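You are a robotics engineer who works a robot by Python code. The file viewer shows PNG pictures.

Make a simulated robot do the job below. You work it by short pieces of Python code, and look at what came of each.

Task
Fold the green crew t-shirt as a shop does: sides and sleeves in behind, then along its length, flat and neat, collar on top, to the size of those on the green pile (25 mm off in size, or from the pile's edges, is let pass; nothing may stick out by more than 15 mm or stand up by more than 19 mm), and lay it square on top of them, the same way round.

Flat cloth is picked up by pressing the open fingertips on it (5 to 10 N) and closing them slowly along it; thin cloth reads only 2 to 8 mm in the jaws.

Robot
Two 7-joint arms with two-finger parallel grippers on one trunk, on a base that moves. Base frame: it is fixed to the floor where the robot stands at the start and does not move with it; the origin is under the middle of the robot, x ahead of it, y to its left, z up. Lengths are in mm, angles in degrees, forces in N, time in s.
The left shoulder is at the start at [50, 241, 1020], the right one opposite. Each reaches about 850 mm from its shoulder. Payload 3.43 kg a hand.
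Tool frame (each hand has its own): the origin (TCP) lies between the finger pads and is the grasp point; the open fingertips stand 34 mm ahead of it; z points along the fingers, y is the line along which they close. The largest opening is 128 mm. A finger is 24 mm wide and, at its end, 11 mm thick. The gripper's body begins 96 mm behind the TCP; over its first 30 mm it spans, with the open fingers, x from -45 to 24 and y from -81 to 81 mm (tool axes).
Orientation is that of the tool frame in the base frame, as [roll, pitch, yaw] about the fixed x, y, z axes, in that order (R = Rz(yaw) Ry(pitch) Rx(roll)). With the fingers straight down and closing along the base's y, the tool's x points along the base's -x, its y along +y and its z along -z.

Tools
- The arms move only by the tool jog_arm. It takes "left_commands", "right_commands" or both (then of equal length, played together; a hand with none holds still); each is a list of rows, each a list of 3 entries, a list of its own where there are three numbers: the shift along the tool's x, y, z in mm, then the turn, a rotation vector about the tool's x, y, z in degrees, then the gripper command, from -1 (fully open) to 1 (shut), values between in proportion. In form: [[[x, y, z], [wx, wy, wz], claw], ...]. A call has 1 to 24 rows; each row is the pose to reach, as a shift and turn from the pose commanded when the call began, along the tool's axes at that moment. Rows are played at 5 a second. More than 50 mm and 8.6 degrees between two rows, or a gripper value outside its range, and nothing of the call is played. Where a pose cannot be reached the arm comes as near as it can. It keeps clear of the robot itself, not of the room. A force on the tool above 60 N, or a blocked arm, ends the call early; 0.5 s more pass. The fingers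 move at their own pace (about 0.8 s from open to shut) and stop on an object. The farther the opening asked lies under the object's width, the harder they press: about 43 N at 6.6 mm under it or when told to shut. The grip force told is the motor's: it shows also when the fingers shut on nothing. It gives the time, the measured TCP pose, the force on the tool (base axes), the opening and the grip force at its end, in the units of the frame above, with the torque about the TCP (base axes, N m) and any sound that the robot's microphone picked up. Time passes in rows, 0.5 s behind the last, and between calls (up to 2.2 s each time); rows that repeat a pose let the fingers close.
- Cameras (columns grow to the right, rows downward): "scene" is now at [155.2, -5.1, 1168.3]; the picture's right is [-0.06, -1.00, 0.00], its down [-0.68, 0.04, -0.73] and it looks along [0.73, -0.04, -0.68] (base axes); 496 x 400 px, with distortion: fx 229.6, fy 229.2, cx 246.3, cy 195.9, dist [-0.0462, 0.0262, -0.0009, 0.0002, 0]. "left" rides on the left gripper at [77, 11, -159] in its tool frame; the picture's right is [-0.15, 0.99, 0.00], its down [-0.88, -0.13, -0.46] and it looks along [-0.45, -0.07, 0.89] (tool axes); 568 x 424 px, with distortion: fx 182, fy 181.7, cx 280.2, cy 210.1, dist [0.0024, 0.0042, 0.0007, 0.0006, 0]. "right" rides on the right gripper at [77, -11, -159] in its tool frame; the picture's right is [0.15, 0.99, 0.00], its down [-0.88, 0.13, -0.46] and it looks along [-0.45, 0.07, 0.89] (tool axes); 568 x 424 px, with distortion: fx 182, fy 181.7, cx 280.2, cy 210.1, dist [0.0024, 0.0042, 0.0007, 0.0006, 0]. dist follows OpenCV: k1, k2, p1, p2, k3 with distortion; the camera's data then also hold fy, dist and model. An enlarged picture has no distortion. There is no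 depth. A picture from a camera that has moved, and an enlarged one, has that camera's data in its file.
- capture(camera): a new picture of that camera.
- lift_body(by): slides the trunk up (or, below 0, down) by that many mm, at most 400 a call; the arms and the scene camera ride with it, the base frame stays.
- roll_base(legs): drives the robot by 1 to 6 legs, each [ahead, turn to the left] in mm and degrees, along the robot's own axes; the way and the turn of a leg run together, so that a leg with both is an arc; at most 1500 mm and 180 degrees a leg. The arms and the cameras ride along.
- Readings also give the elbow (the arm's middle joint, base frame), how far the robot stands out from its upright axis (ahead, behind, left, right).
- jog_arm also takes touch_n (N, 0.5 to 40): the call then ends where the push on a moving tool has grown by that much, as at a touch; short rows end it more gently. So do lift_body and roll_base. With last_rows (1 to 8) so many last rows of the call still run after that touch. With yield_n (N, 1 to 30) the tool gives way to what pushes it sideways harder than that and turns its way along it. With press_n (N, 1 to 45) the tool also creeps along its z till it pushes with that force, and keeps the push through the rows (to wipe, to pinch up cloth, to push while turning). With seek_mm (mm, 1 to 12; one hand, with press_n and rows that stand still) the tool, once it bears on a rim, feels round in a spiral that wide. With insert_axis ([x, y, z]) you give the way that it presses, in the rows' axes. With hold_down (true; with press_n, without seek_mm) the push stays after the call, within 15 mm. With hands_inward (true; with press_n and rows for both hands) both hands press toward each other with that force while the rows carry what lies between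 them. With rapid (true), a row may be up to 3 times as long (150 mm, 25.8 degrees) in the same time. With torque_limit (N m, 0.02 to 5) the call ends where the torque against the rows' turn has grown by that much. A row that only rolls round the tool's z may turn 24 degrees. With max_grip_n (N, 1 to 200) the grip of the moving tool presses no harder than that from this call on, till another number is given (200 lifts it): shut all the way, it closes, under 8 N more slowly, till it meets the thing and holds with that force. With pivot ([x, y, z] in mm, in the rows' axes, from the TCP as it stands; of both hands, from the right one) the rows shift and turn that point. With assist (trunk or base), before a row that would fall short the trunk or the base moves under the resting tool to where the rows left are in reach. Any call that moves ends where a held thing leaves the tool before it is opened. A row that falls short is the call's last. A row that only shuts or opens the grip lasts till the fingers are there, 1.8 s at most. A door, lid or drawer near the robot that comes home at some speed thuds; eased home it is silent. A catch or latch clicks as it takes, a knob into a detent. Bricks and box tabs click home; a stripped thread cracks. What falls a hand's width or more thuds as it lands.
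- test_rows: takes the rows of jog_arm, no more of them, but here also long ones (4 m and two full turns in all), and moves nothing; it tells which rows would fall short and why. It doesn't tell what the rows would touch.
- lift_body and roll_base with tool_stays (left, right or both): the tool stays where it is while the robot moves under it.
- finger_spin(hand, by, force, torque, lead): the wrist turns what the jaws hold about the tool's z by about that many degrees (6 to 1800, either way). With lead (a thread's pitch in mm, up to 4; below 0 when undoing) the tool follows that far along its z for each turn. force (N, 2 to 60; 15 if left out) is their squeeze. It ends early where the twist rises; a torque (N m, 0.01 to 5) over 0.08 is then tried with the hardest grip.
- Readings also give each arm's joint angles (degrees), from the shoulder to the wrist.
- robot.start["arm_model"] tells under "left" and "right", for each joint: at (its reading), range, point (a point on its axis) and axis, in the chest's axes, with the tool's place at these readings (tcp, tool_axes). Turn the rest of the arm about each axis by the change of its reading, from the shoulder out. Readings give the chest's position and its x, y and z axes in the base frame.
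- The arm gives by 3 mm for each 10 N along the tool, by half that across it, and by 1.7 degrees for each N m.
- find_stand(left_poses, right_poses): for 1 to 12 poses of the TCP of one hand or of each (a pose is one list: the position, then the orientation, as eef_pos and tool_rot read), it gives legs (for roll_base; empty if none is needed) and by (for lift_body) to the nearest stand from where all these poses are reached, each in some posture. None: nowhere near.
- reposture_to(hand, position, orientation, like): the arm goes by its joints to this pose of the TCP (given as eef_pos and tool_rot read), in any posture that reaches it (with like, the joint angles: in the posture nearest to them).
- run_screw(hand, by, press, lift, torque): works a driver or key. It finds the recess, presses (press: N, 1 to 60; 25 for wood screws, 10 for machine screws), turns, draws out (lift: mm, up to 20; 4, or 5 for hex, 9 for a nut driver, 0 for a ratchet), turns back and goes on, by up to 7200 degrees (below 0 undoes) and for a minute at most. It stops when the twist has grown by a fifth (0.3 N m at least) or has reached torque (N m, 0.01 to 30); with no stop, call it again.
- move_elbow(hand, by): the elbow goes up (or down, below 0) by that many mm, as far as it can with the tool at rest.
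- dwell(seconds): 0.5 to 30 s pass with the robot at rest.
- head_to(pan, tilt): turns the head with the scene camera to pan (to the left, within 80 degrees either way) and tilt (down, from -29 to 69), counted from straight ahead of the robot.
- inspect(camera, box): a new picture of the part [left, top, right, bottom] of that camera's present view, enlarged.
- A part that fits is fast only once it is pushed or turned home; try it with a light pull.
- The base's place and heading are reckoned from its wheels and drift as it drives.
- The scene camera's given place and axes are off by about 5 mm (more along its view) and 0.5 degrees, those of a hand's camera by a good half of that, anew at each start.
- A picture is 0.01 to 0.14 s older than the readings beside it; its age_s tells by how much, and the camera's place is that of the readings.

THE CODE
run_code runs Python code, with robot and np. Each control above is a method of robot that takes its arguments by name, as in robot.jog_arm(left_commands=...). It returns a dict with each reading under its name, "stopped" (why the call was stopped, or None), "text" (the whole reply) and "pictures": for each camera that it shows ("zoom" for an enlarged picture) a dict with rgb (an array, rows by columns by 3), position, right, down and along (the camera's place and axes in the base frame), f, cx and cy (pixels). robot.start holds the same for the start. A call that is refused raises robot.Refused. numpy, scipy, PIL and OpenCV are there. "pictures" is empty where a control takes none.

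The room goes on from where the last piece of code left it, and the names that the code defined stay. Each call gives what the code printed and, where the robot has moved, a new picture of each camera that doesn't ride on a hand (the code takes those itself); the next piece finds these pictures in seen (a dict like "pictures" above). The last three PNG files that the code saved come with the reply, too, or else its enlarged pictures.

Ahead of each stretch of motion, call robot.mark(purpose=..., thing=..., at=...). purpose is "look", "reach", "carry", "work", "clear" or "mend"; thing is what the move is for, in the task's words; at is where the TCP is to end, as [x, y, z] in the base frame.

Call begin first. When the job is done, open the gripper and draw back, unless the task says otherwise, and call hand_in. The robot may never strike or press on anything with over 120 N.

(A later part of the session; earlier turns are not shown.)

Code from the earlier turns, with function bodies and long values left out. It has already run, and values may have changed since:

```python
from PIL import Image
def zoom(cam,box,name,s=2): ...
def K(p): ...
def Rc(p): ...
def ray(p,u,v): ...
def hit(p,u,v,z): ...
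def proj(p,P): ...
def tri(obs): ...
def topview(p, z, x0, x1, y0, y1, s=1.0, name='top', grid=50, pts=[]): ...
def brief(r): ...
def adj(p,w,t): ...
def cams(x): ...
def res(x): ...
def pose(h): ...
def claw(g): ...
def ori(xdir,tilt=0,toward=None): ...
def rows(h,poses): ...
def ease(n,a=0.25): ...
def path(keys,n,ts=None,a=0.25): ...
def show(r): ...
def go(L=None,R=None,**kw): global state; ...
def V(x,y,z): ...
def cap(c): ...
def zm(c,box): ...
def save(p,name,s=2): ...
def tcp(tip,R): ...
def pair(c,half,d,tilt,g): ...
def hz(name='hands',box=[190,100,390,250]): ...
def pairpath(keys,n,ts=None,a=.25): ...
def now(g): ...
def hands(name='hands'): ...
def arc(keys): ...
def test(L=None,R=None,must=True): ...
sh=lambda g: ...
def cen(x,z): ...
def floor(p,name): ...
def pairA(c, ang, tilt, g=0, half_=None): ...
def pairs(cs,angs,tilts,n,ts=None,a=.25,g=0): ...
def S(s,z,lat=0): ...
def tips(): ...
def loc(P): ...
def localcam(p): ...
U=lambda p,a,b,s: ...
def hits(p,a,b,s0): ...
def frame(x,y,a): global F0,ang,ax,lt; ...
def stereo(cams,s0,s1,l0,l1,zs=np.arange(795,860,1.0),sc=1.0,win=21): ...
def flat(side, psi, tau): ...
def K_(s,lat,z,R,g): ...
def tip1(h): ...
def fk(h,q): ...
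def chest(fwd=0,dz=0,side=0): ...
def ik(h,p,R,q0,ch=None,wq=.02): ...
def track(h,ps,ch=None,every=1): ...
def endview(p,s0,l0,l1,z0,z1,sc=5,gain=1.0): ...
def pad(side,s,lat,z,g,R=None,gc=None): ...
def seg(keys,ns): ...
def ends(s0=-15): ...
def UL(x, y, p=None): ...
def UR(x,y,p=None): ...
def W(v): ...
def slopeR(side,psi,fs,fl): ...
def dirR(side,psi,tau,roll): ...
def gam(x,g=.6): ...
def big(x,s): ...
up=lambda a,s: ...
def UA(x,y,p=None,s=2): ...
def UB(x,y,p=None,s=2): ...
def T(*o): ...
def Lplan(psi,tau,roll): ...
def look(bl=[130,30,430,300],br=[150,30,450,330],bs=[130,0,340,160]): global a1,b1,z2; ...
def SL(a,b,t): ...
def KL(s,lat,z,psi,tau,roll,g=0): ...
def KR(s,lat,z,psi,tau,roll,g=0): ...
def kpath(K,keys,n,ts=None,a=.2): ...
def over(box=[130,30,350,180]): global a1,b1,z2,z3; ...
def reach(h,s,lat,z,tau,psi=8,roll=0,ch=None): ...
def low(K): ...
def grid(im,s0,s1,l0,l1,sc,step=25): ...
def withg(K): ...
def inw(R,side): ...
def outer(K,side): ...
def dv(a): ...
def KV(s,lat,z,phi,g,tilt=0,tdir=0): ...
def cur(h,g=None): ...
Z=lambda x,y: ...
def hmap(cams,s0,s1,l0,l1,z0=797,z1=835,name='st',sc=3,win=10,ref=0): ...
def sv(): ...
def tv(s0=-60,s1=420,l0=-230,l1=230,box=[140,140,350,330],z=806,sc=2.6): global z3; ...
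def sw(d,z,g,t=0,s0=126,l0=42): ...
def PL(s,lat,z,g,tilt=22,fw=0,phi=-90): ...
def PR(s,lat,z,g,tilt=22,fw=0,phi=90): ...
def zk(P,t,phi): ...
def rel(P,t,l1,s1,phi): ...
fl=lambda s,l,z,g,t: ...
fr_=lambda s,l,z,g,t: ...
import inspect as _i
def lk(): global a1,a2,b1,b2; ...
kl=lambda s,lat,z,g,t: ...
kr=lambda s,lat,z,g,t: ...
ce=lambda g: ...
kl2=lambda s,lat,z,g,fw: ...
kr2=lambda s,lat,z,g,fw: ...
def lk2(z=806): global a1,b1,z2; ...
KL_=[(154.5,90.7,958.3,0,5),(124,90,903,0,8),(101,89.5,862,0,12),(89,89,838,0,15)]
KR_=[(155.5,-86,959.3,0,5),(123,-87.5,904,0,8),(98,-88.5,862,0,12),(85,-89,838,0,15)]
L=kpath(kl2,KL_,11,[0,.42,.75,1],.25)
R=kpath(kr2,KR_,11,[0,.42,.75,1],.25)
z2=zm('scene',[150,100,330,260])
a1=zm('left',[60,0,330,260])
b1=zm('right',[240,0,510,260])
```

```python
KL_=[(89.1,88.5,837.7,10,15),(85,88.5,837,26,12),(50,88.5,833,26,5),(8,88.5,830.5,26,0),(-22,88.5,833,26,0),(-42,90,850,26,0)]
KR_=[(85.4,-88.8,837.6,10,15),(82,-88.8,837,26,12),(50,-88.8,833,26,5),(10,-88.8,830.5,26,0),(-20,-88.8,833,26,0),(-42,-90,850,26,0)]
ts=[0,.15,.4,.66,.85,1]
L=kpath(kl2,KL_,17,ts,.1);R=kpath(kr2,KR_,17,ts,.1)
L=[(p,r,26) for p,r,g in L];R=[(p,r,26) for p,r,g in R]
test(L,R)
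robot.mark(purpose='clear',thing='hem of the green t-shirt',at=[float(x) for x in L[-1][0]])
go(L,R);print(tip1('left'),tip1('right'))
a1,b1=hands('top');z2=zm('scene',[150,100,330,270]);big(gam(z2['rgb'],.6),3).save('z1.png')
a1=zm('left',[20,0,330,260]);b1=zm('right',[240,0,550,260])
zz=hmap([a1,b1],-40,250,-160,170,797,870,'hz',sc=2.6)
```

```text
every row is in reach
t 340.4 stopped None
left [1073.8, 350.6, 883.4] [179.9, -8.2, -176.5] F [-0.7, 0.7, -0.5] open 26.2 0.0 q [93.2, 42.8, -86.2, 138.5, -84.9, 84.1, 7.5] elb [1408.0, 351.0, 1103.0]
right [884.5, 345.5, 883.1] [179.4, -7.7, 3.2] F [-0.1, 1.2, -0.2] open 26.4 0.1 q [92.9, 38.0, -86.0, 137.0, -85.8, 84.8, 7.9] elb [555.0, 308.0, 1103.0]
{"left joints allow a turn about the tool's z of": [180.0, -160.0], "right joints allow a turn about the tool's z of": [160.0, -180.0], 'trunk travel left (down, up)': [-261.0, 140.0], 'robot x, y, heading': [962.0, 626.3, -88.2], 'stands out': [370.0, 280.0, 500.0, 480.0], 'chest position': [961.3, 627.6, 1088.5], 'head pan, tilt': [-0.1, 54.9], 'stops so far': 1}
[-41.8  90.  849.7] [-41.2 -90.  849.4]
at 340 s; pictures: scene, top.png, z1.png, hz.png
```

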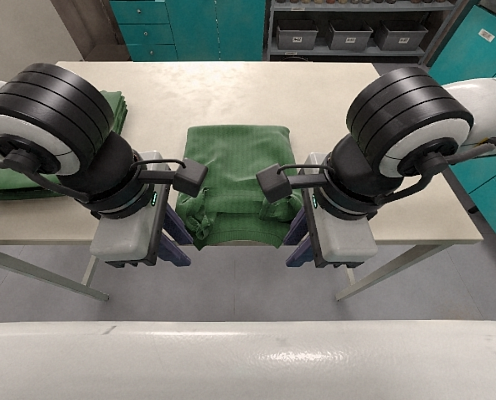

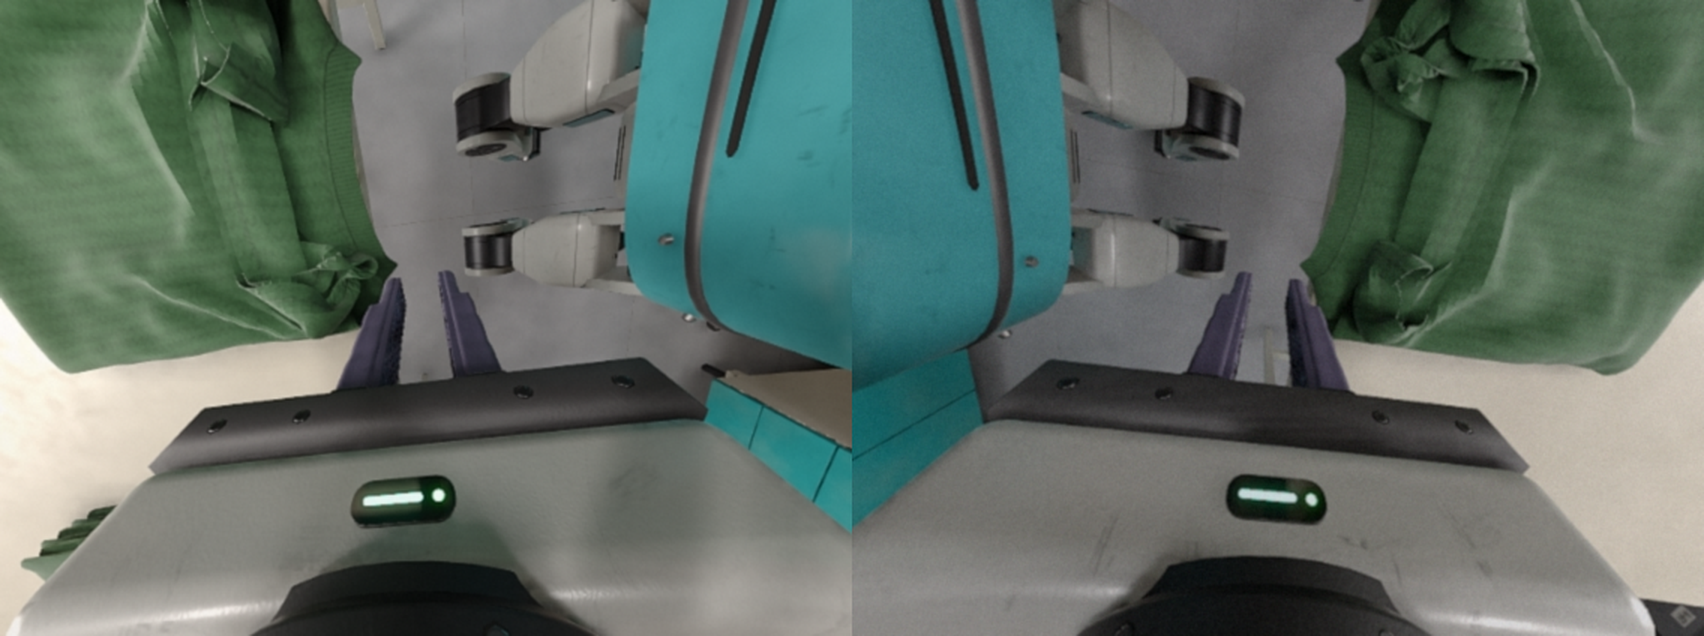

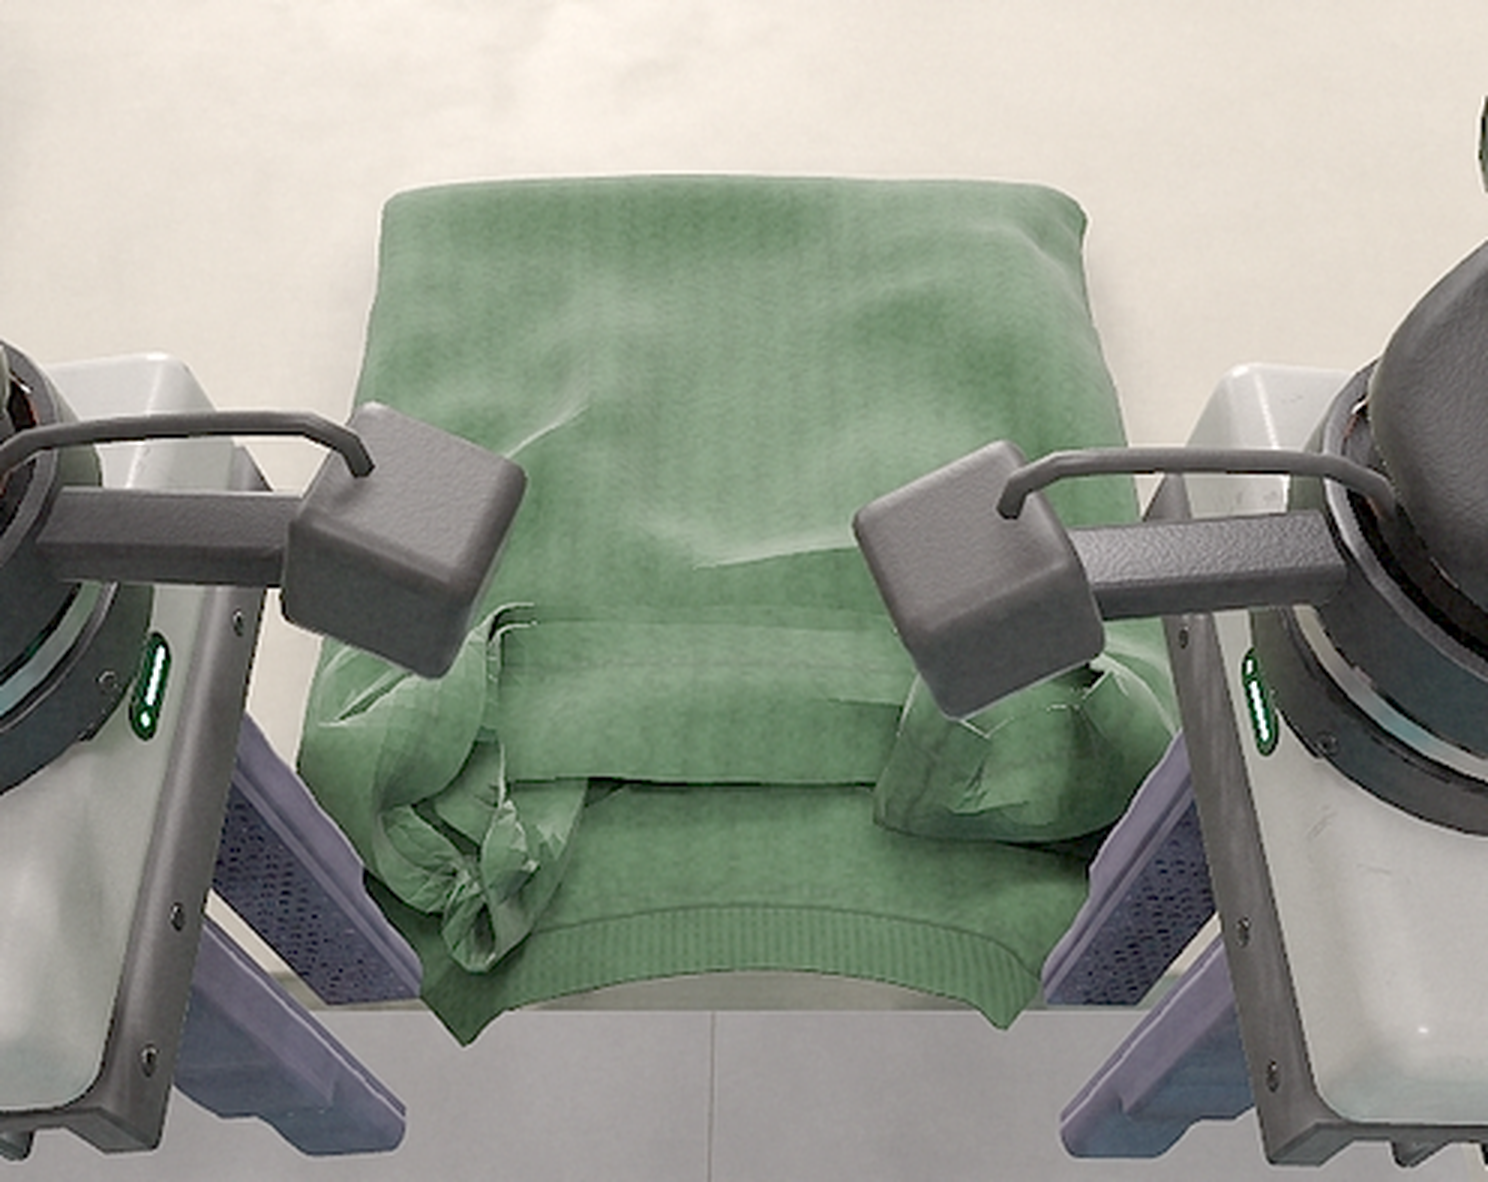

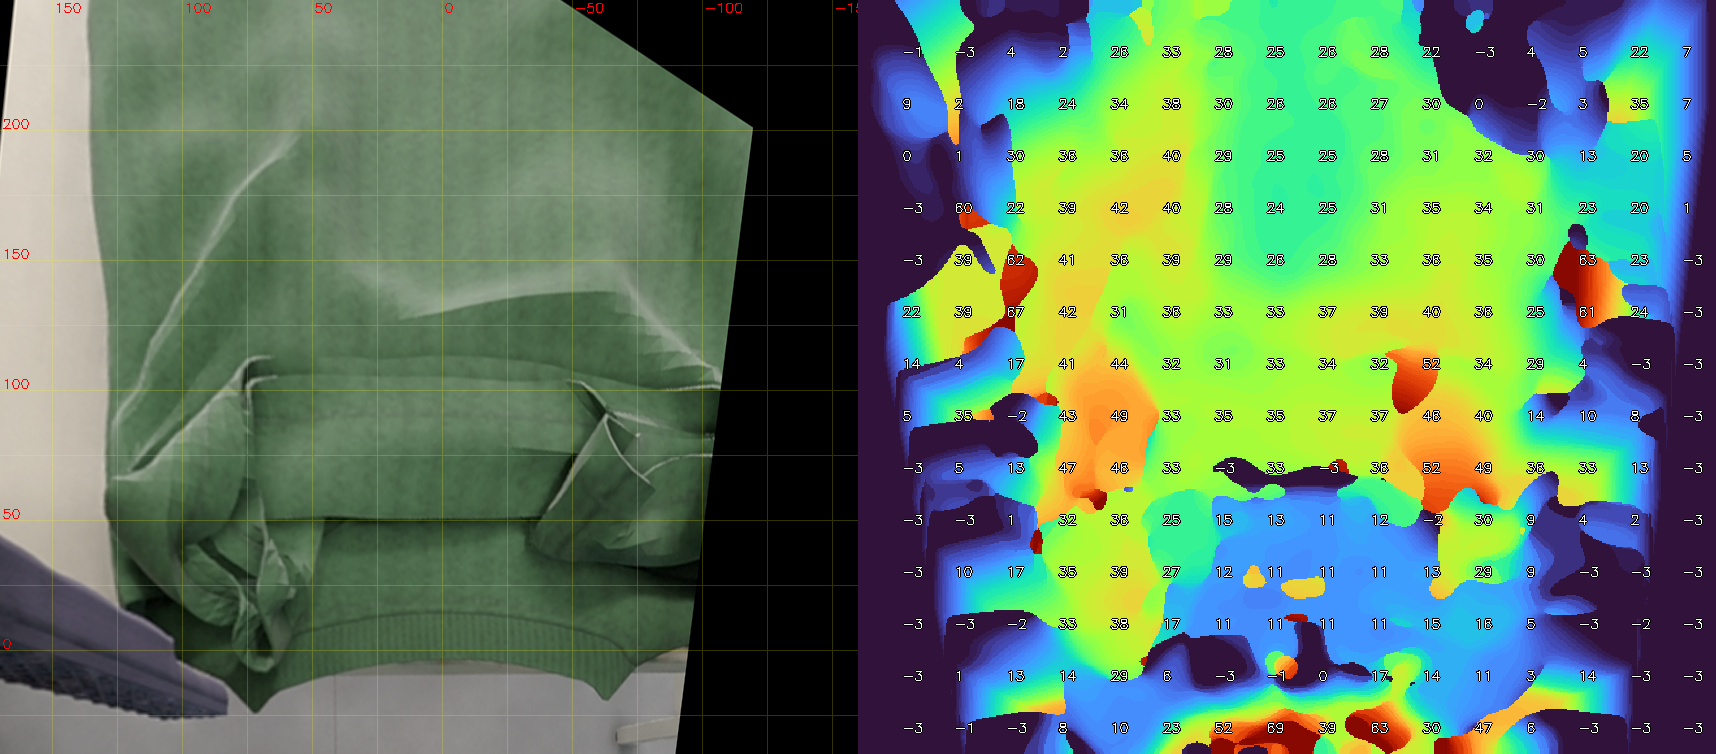

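```python
a1=zm('left',[130,120,280,250]);b1=zm('right',[300,120,450,250]);a2=zm('left',[90,0,250,120]);b2=zm('right',[330,0,480,110])
def rs(a,h): 
    return np.array(Image.fromarray(np.ascontiguousarray(a)).resize((int(a.shape[1]*h/a.shape[0]),h),Image.LANCZOS))
Image.fromarray(gam(np.hstack([rs(np.rot90(a1['rgb'],-1),950),rs(np.rot90(b2['rgb'],1),950)]),.65)).save('a.png')
Image.fromarray(gam(np.hstack([rs(np.rot90(b1['rgb'],1),950),rs(np.rot90(a2['rgb'],-1),950)]),.65)).save('b.png')
z2=zm('scene',[170,180,310,255]);big(gam(z2['rgb'],.55),3).save('z1.png')
```

```text
at 340 s; pictures: a.png, b.png, z1.png
```

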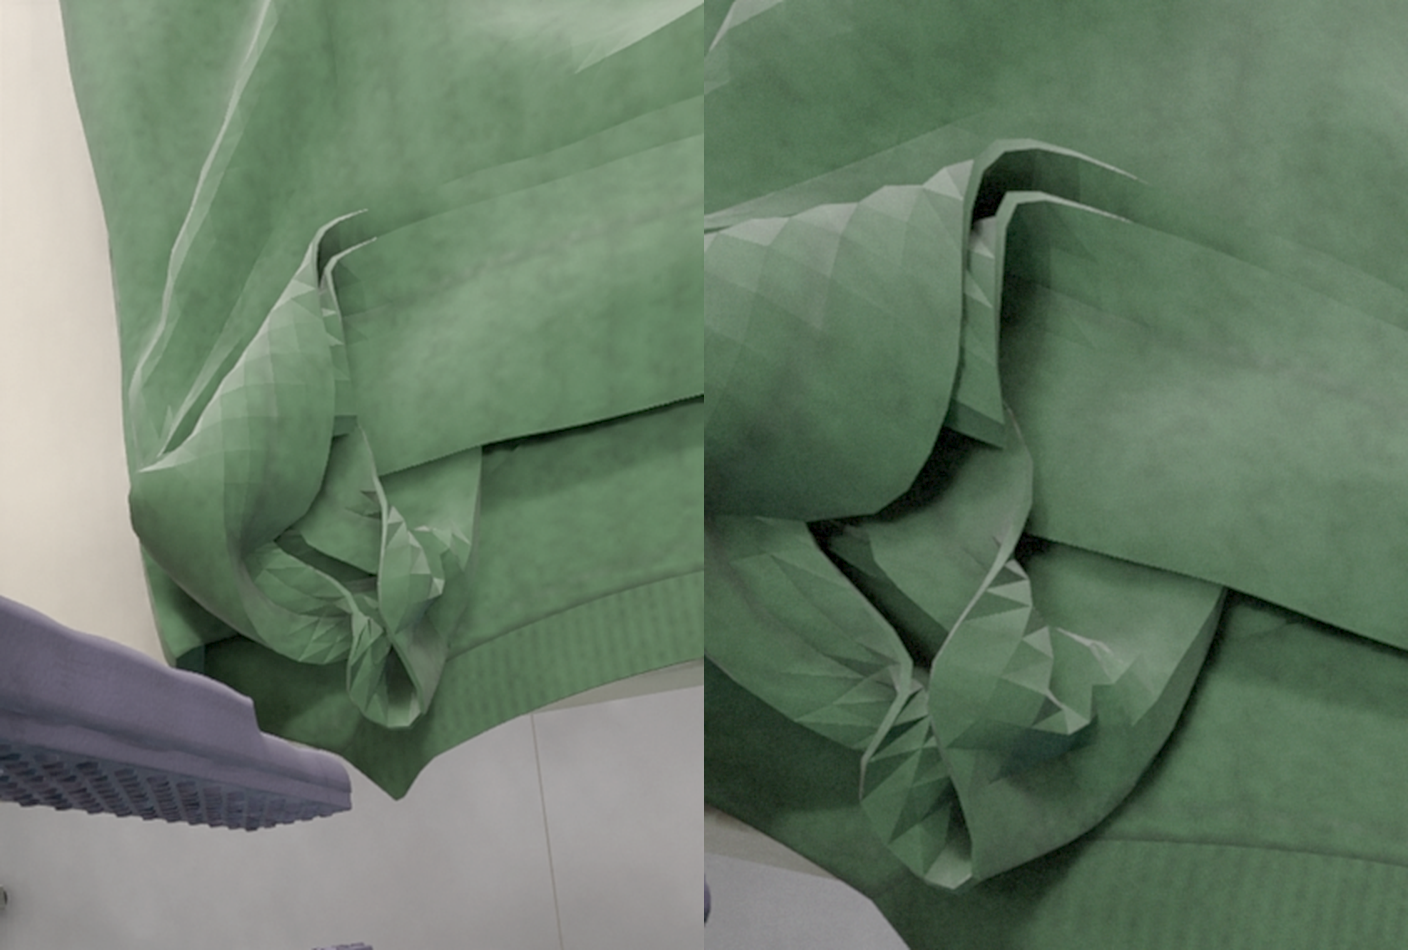

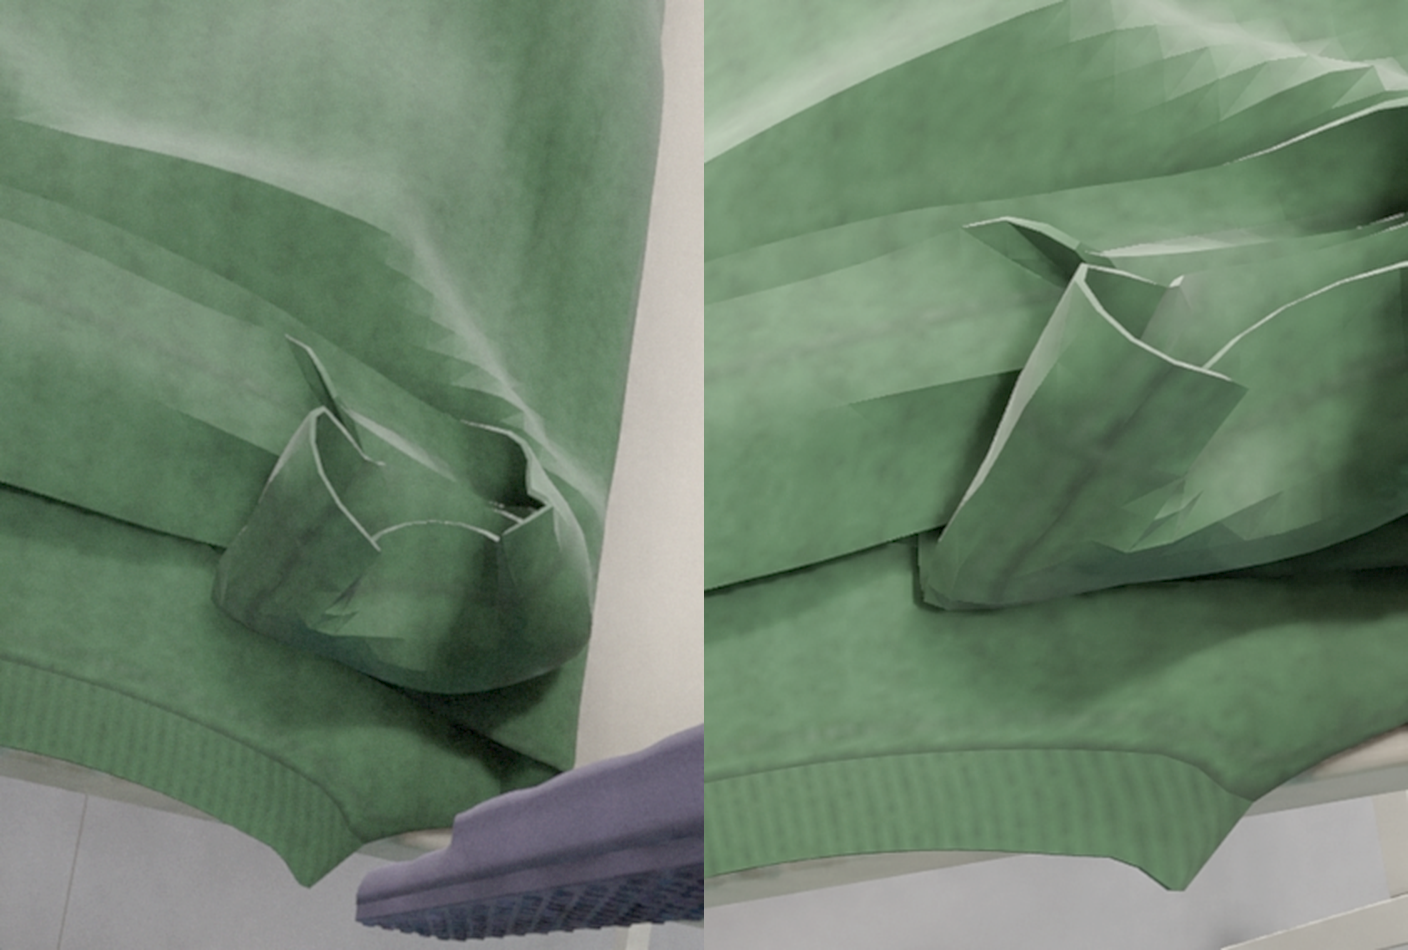

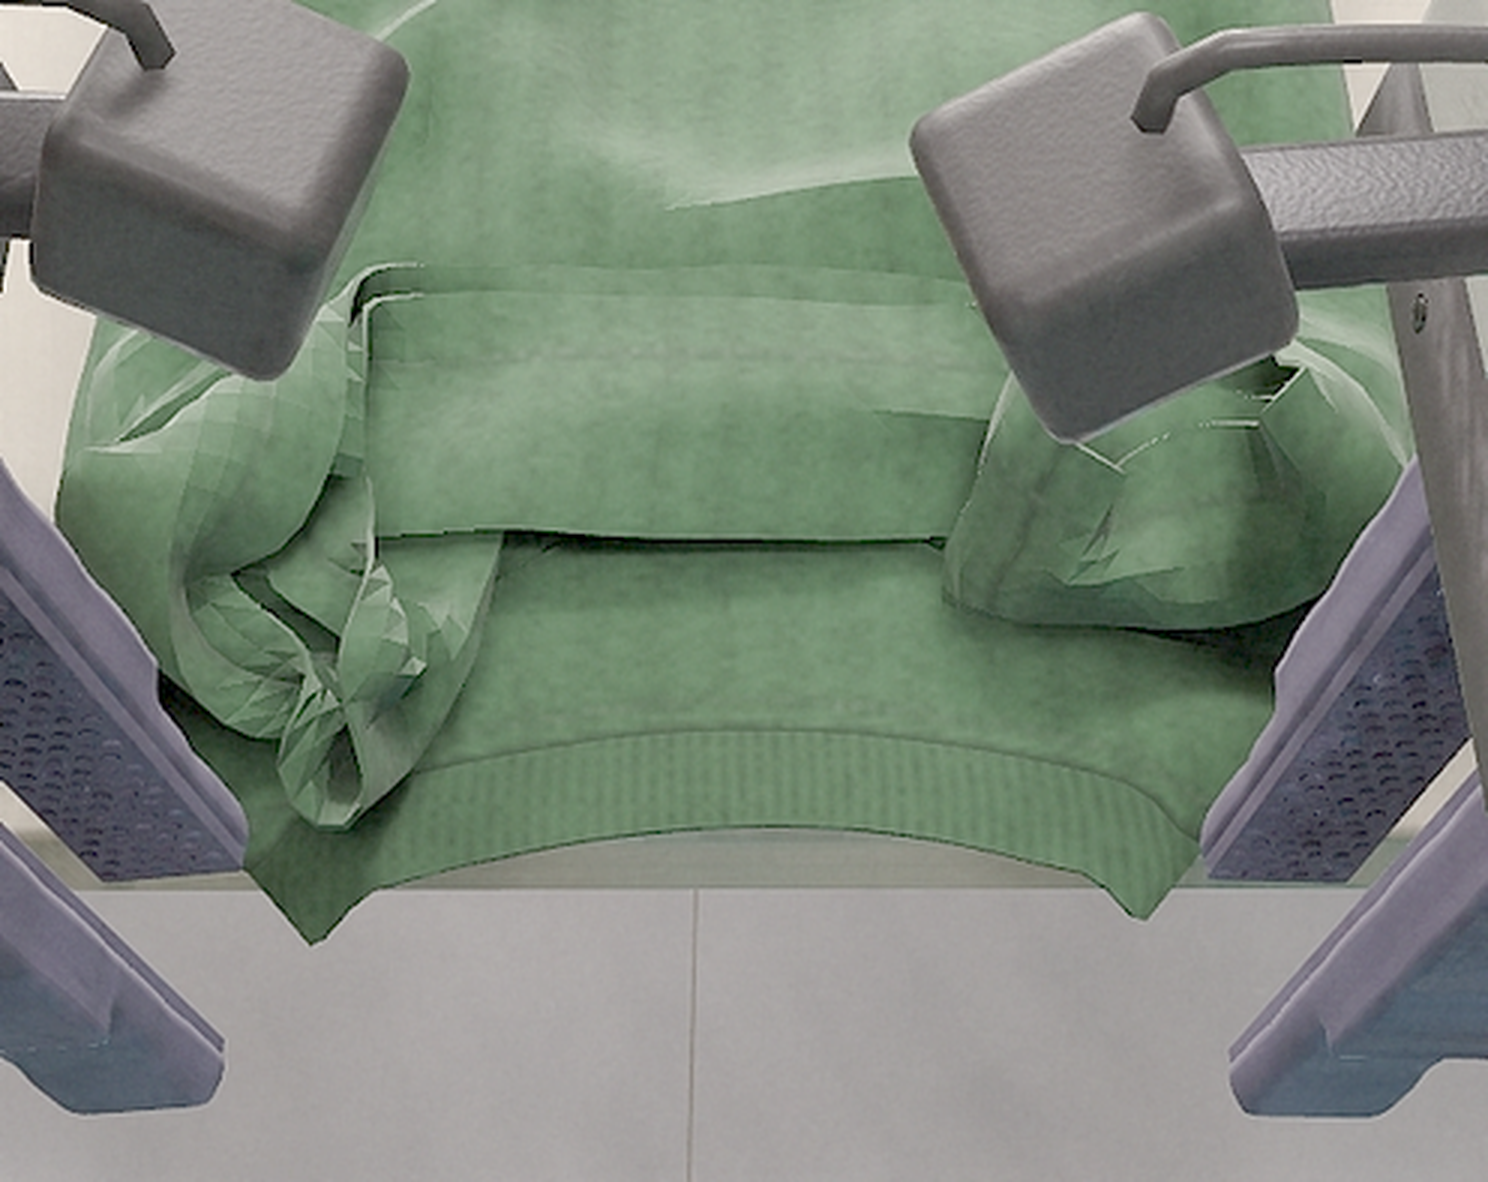

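```python
KL_=[(-41.8,90,849.7,26,0),(10,89,872,30,0),(100,86,874,40,0)]
KR_=[(-41.2,-90,849.4,26,0),(10,-91,872,30,0),(95,-92,874,40,0)]
L=kpath(kl2,KL_,8,[0,.4,1],.25);R=kpath(kr2,KR_,8,[0,.4,1],.25)
test(L,R)
robot.mark(purpose='mend',thing='hem of the green t-shirt',at=[float(x) for x in L[-1][0]])
go(L,R);print(tip1('left'),tip1('right'))
a1=zm('left',[200,0,380,260]);b1=zm('right',[190,0,370,260])
Image.fromarray(gam(np.vstack([rs(np.rot90(a1['rgb'],-1),760),rs(np.rot90(b1['rgb'],1),760)]),.7)).save('a.png')
zz=hmap([a1,b1],-10,170,-140,140,803,865,'hz',sc=3.2,win=7)
z2=zm('scene',[170,160,310,255]);big(gam(z2['rgb'],.55),3).save('z1.png')
```

```text
every row is in reach
t 342.5 stopped None
left [1072.8, 208.2, 907.8] [179.9, -7.6, -176.6] F [0.3, 1.3, 0.8] open 38.9 0.2 q [94.3, 36.0, -85.5, 107.7, -82.3, 88.3, -16.3] elb [1378.0, 329.0, 1110.0]
right [885.3, 208.8, 907.6] [180.0, -8.1, 3.7] F [0.3, 0.1, 2.2] open 40.5 0.0 q [92.8, 35.0, -83.7, 108.4, -82.8, 89.0, -17.9] elb [569.0, 300.0, 1105.0]
{"left joints allow a turn about the tool's z of": [150.0, -190.0], "right joints allow a turn about the tool's z of": [190.0, -150.0], 'trunk travel left (down, up)': [-261.0, 140.0], 'robot x, y, heading': [962.0, 626.3, -88.2], 'stands out': [490.0, 280.0, 470.0, 460.0], 'chest position': [961.2, 627.6, 1089.3], 'head pan, tilt': [-0.1, 54.9], 'stops so far': 1}
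[100.5  85.9 874.1] [ 95.  -92.3 873.9]
at 342 s; pictures: scene, a.png, hz.png, z1.png
```

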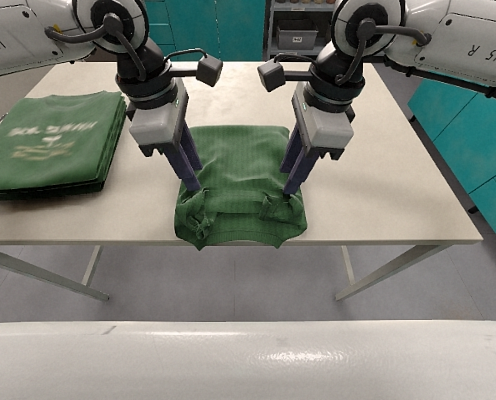

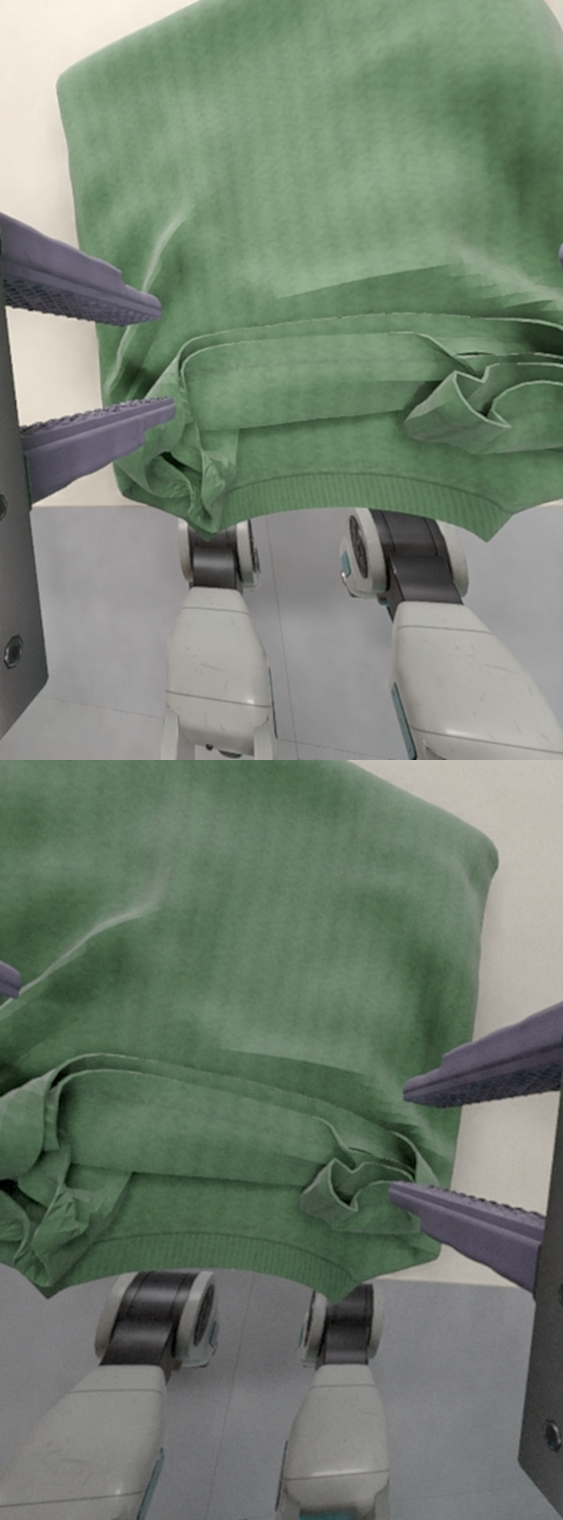

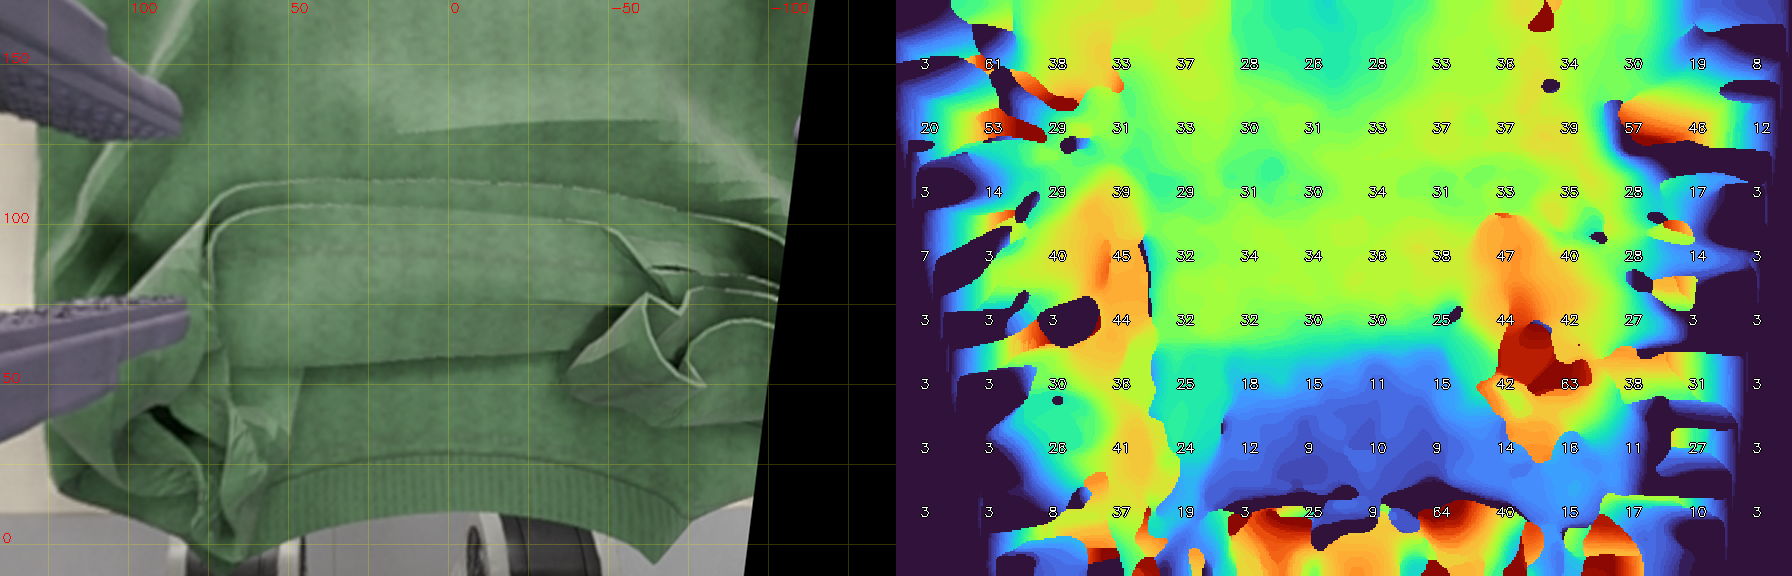

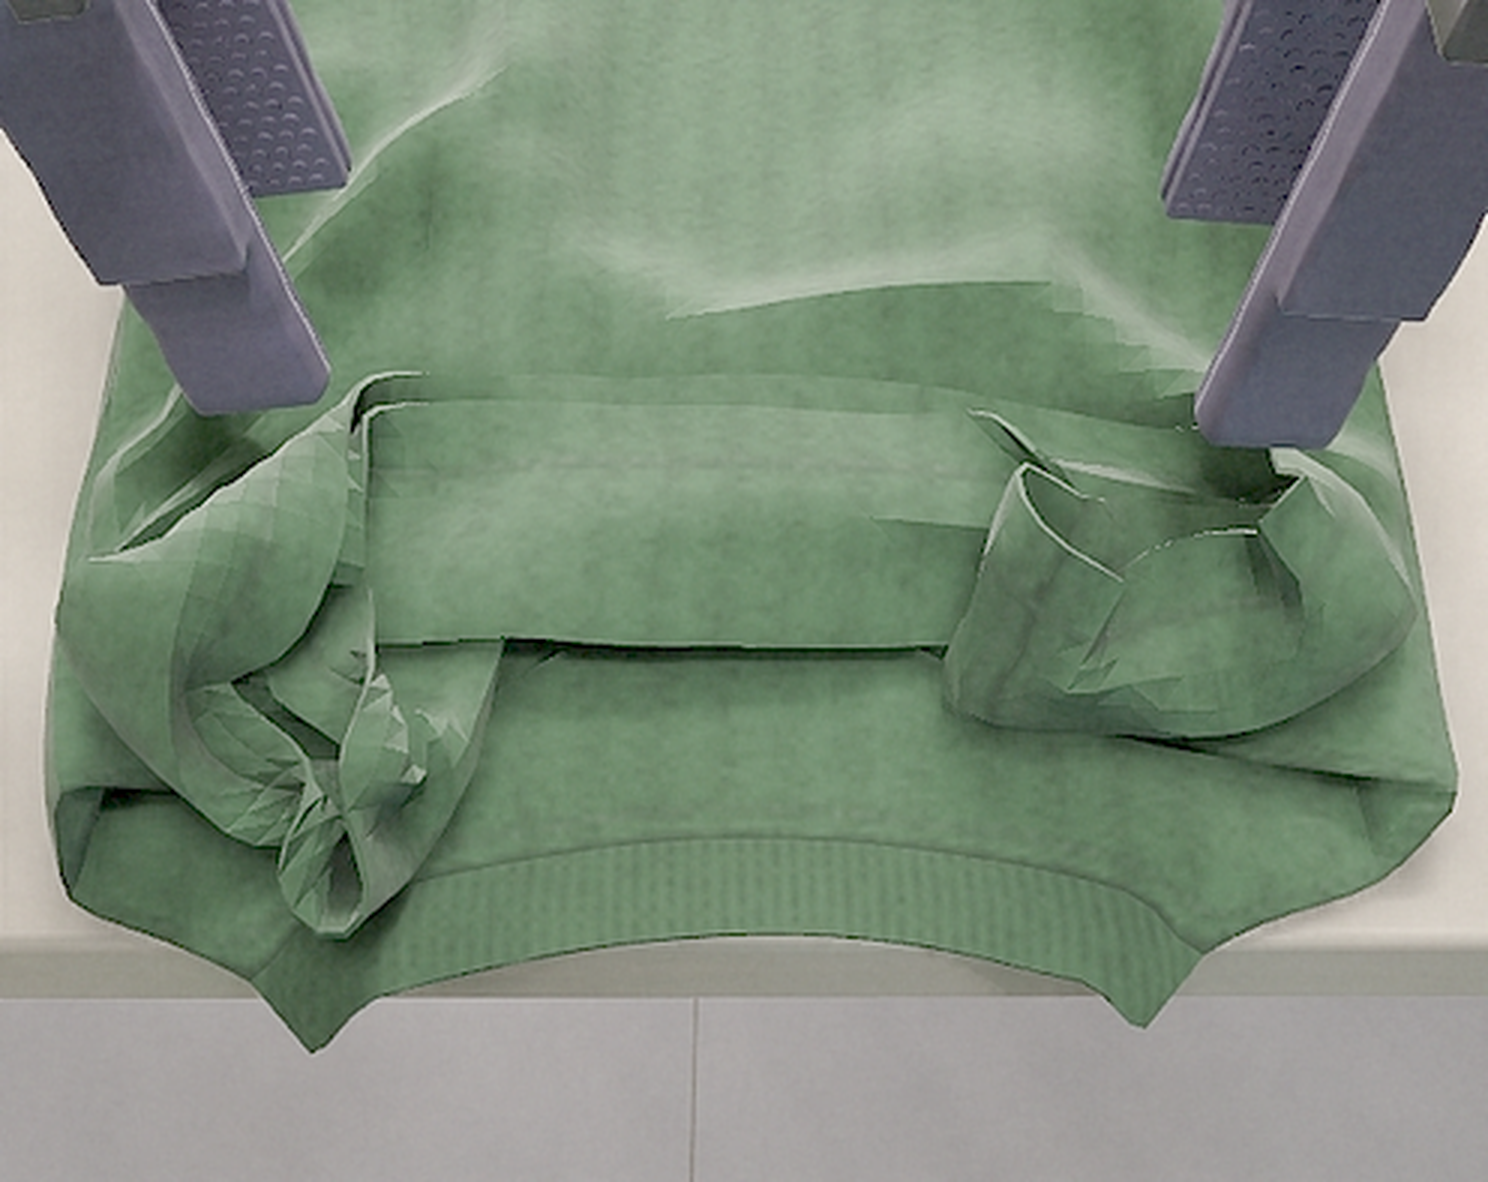

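```python
a1=zm('left',[240,130,320,210]);b1=zm('right',[250,120,330,200]);a2=zm('left',[225,0,325,80]);b2=zm('right',[240,0,340,80])
print([p['rgb'].shape for p in(a1,b1,a2,b2)])
Image.fromarray(gam(np.hstack([rs(b1['rgb'],848),rs(a2['rgb'],848)]),.65)).save('b.png')
Image.fromarray(gam(np.hstack([rs(a1['rgb'],848),rs(b2['rgb'],848)]),.65)).save('a.png')
```

```text
[(421, 568, 3), (421, 568, 3), (421, 568, 3), (421, 568, 3)]
at 342 s; pictures: none, as the robot has not moved
```

```python
import os;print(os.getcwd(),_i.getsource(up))
Image.fromarray(gam(np.hstack([rs(b1['rgb'],631),rs(a2['rgb'],631)]),.65)).save('b2.png')
Image.fromarray(gam(np.hstack([rs(a1['rgb'],631),rs(b2['rgb'],631)]),.65)).save('a2.png')
```

```text
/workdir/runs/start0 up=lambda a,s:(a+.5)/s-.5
at 342 s; pictures: b2.png, a2.png
```

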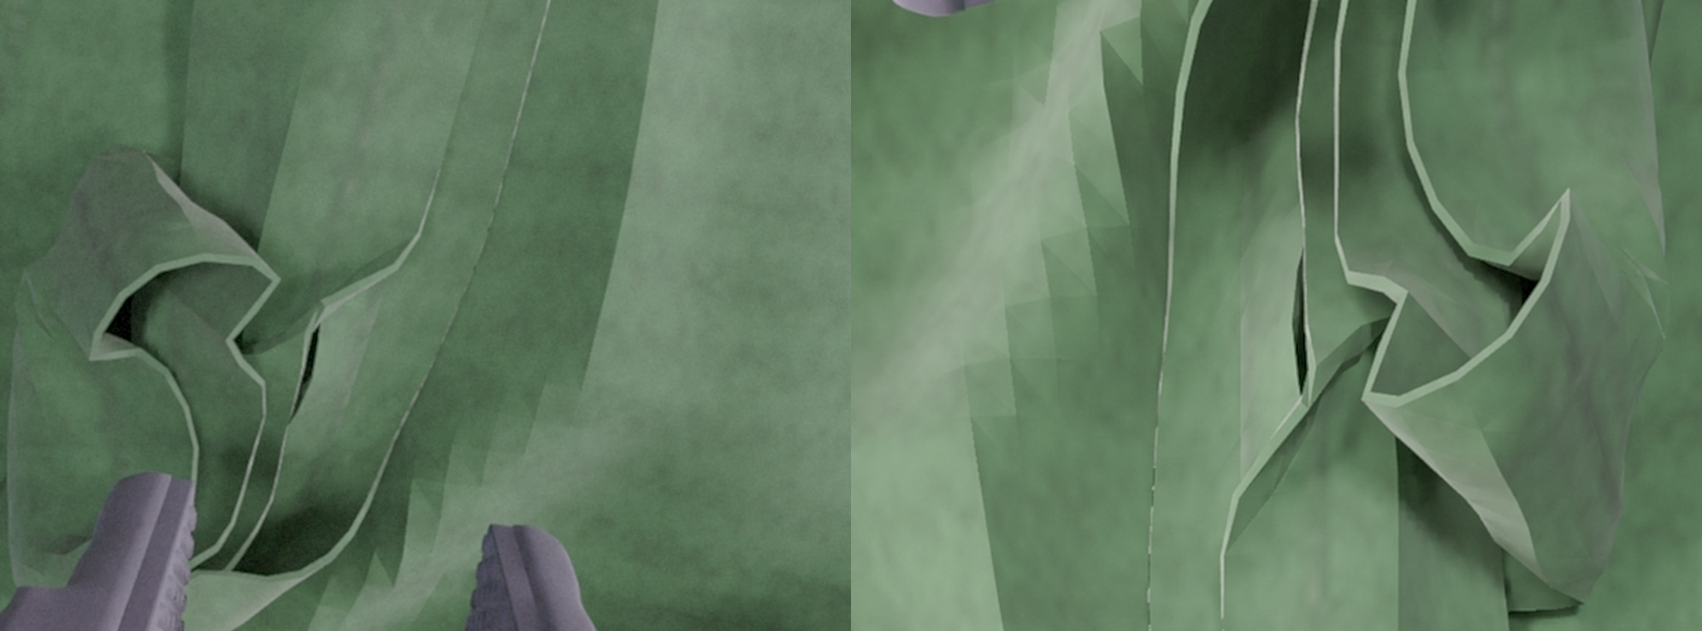

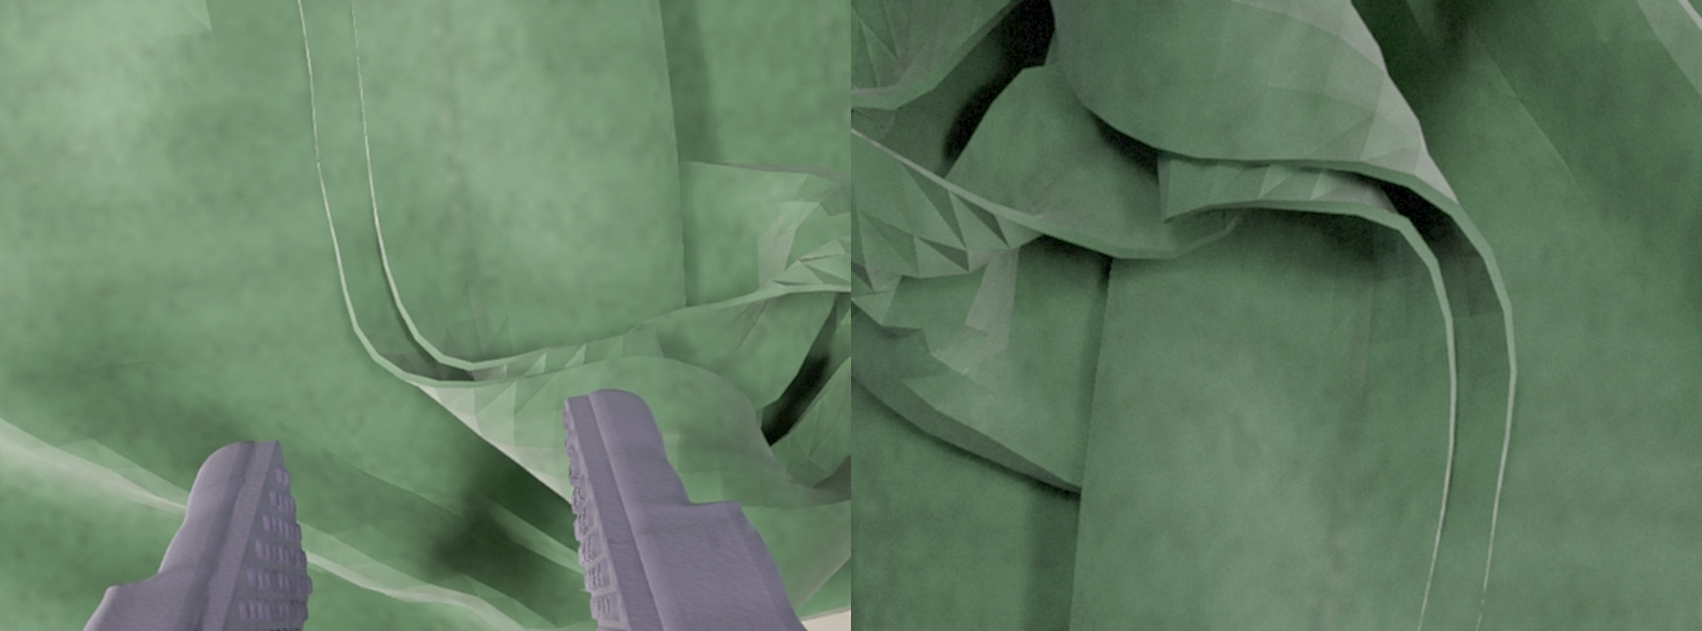

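```python
sc=631/421;sz=1488/z2['rgb'].shape[1];print(z2['rgb'].shape)
print('R pleat',T(U(b1,278,278,sc),U(a2,514,398,sc),U(z2,1025,463,sz)))
print('R pleat2',T(U(b1,92,357,sc),U(a2,717,190,sc),U(z2,1122,580,sz)))
print('R junction',T(U(b1,205,568,sc),U(z2,1262,527,sz)))
print('R tube',T(U(b1,290,574,sc),U(z2,1300,478,sz)))
print('R outer',T(U(b1,345,540,sc),U(z2,1272,452,sz)))
print('L inner corner',T(U(a1,655,350,sc),U(b2,315,218,sc),U(z2,360,585,sz)))
print('L crest start',T(U(a1,410,380,sc),U(b2,612,208,sc),U(z2,358,392,sz)))
print('L inner bend',T(U(a1,470,368,sc),U(b2,555,225,sc),U(z2,368,418,sz)))
for nm,p,px in(('Rfl',b1,(197,450)),('R3',b1,(250,480)),('R2',b1,(272,490)),('R1',b1,(375,490))):
    print(nm,[loc(hit(p,up(px[0],sc),up(px[1],sc),z)) for z in(826,838)])
```

```text
(394, 496, 3)
R pleat (array([ 78.7, -53.1, 846.8]), array([0.3, 1.3, 1.2]))
R pleat2 (array([ 52.4, -69.9, 847.8]), array([0.4, 1.4, 1.4]))
R junction (array([  74.5, -101.4,  831.2]), array([2.3, 2.3]))
R tube (array([  89.4, -106.5,  824.8]), array([2.7, 2.7]))
R outer (array([  98.1, -100.8,  821.2]), array([4.2, 4.2]))
L inner corner (array([ 61.1,  75. , 828.5]), array([0.5, 0.4, 0.6]))
L crest start (array([100.5,  76.7, 838.6]), array([3.3, 2.2, 1.3]))
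L inner bend (array([ 92.3,  74.1, 840.2]), array([1.1, 0.8, 0.6]))
Rfl [array([ 69.7, -84.6, 826. ]), array([ 70.4, -82.6, 838. ])]
R3 [array([ 79.6, -88.1, 826. ]), array([ 79.8, -85.9, 838. ])]
R2 [array([ 83.7, -89.1, 826. ]), array([ 83.7, -86.9, 838. ])]
R1 [array([101.4, -85.8, 826. ]), array([100.6, -83.7, 838. ])]
at 342 s; pictures: none, as the robot has not moved
```

```python
kv=lambda s,lat,z,g,phi:KV(s,lat,z,phi,g,8,-90)
L=kpath(kv,[(100.5,85.9,874,40,-88),(92,82,868,36,-35),(87,78,852,34,0),(86,77.5,828.5,34,0)],17,[0,.45,.78,1],.12)
R=path([cur('right'),PR(104,-98,872,40,20,0,92)],17)
test(L,R)
robot.mark(purpose='mend',thing='hem of the green t-shirt',at=[float(x) for x in L[-1][0]])
L+=[kv(86,77,828.5,24,0),kv(86,77,828.5,14,0),kv(86,77,828.5,0,0),kv(86,77,828.5,0,0)];R+=[R[-1]]*4
go(L,R);print(tip1('left'),tip1('right'))
a1=zm('left',[220,110,360,250]);b2=zm('right',[200,0,360,200])
Image.fromarray(gam(np.hstack([rs(a1['rgb'],631),rs(np.rot90(b2['rgb'],1),631)]),.65)).save('a2.png')
z2=zm('scene',[170,160,310,255]);big(gam(z2['rgb'],.55),3).save('z1.png')
```

```text
every row is in reach
Traceback (most recent call last):
  File "code138", line 7, in <module>
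    go(L,R);print(tip1('left'),tip1('right'))
    ~~^^^^^
  File "code9", line 33, in go
    r=robot.jog_arm(**a,**kw); state=dict(r); show(r); return r
Refused: row 10 steps farther than a row can; nothing moved
at 342 s; pictures: scene
```

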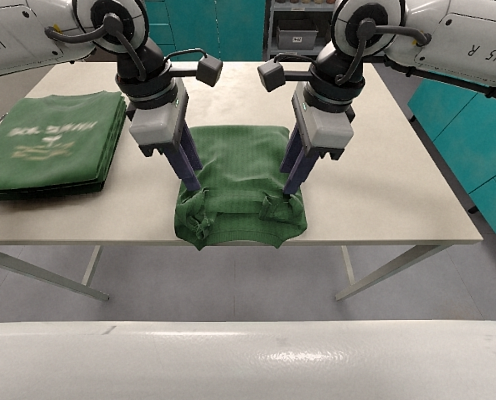

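```python
ph=np.interp(np.arange(1,19),[0,1,2,12,13,14,18],[-88,-85,-78,-8,-3,0,0])
P=kpath(lambda *a:a,[(100.5,85.9,874,40),(92,82,868,36),(87,78,852,34),(86,77.5,828.5,34)],18,[0,.45,.78,1],.12)
L=[kv(*p,f) for p,f in zip(P,ph)]
R=path([cur('right'),PR(104,-98,872,40,20,0,92)],18)
L+=[kv(86,77,828.5,24,0),kv(86,77,828.5,14,0),kv(86,77,828.5,0,0),kv(86,77,828.5,0,0)];R+=[R[-1]]*4
go(L,R);print(tip1('left'),tip1('right'))
a1=zm('left',[220,110,360,250]);b2=zm('right',[200,0,360,200])
Image.fromarray(gam(np.hstack([rs(a1['rgb'],631),rs(np.rot90(b2['rgb'],1),631)]),.65)).save('a2.png')
z2=zm('scene',[170,160,310,255]);big(gam(z2['rgb'],.55),3).save('z1.png')
```

```text
t 348.0 stopped None
left [1063.6, 223.1, 862.3] [171.7, -0.1, -88.8] F [0.3, 0.5, 1.9] open 2.6 42.4 q [92.5, 36.3, -91.7, 111.5, -86.1, 81.0, 74.3] elb [1379.0, 329.0, 1100.0]
right [873.9, 199.7, 904.8] [178.9, -19.9, 3.5] F [-1.2, 0.1, 0.3] open 40.5 0.1 q [87.3, 44.5, -79.7, 110.8, -81.3, 80.0, -25.5] elb [526.0, 329.0, 1082.0]
{"left joints allow a turn about the tool's z of": [240.0, -100.0], "right joints allow a turn about the tool's z of": [200.0, -140.0], 'trunk travel left (down, up)': [-261.0, 140.0], 'robot x, y, heading': [962.0, 626.3, -88.2], 'stands out': [510.0, 280.0, 470.0, 510.0], 'chest position': [961.3, 627.6, 1089.7], 'head pan, tilt': [-0.1, 54.9], 'stops so far': 1, 'left_mean force': [0.3, 0.5, 1.97], 'right_mean force': [-1.26, 0.1, 0.3]}
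[ 85.3  76.6 828.7] [104.3 -97.1 872.8]
at 348 s; pictures: scene, a2.png, z1.png
```

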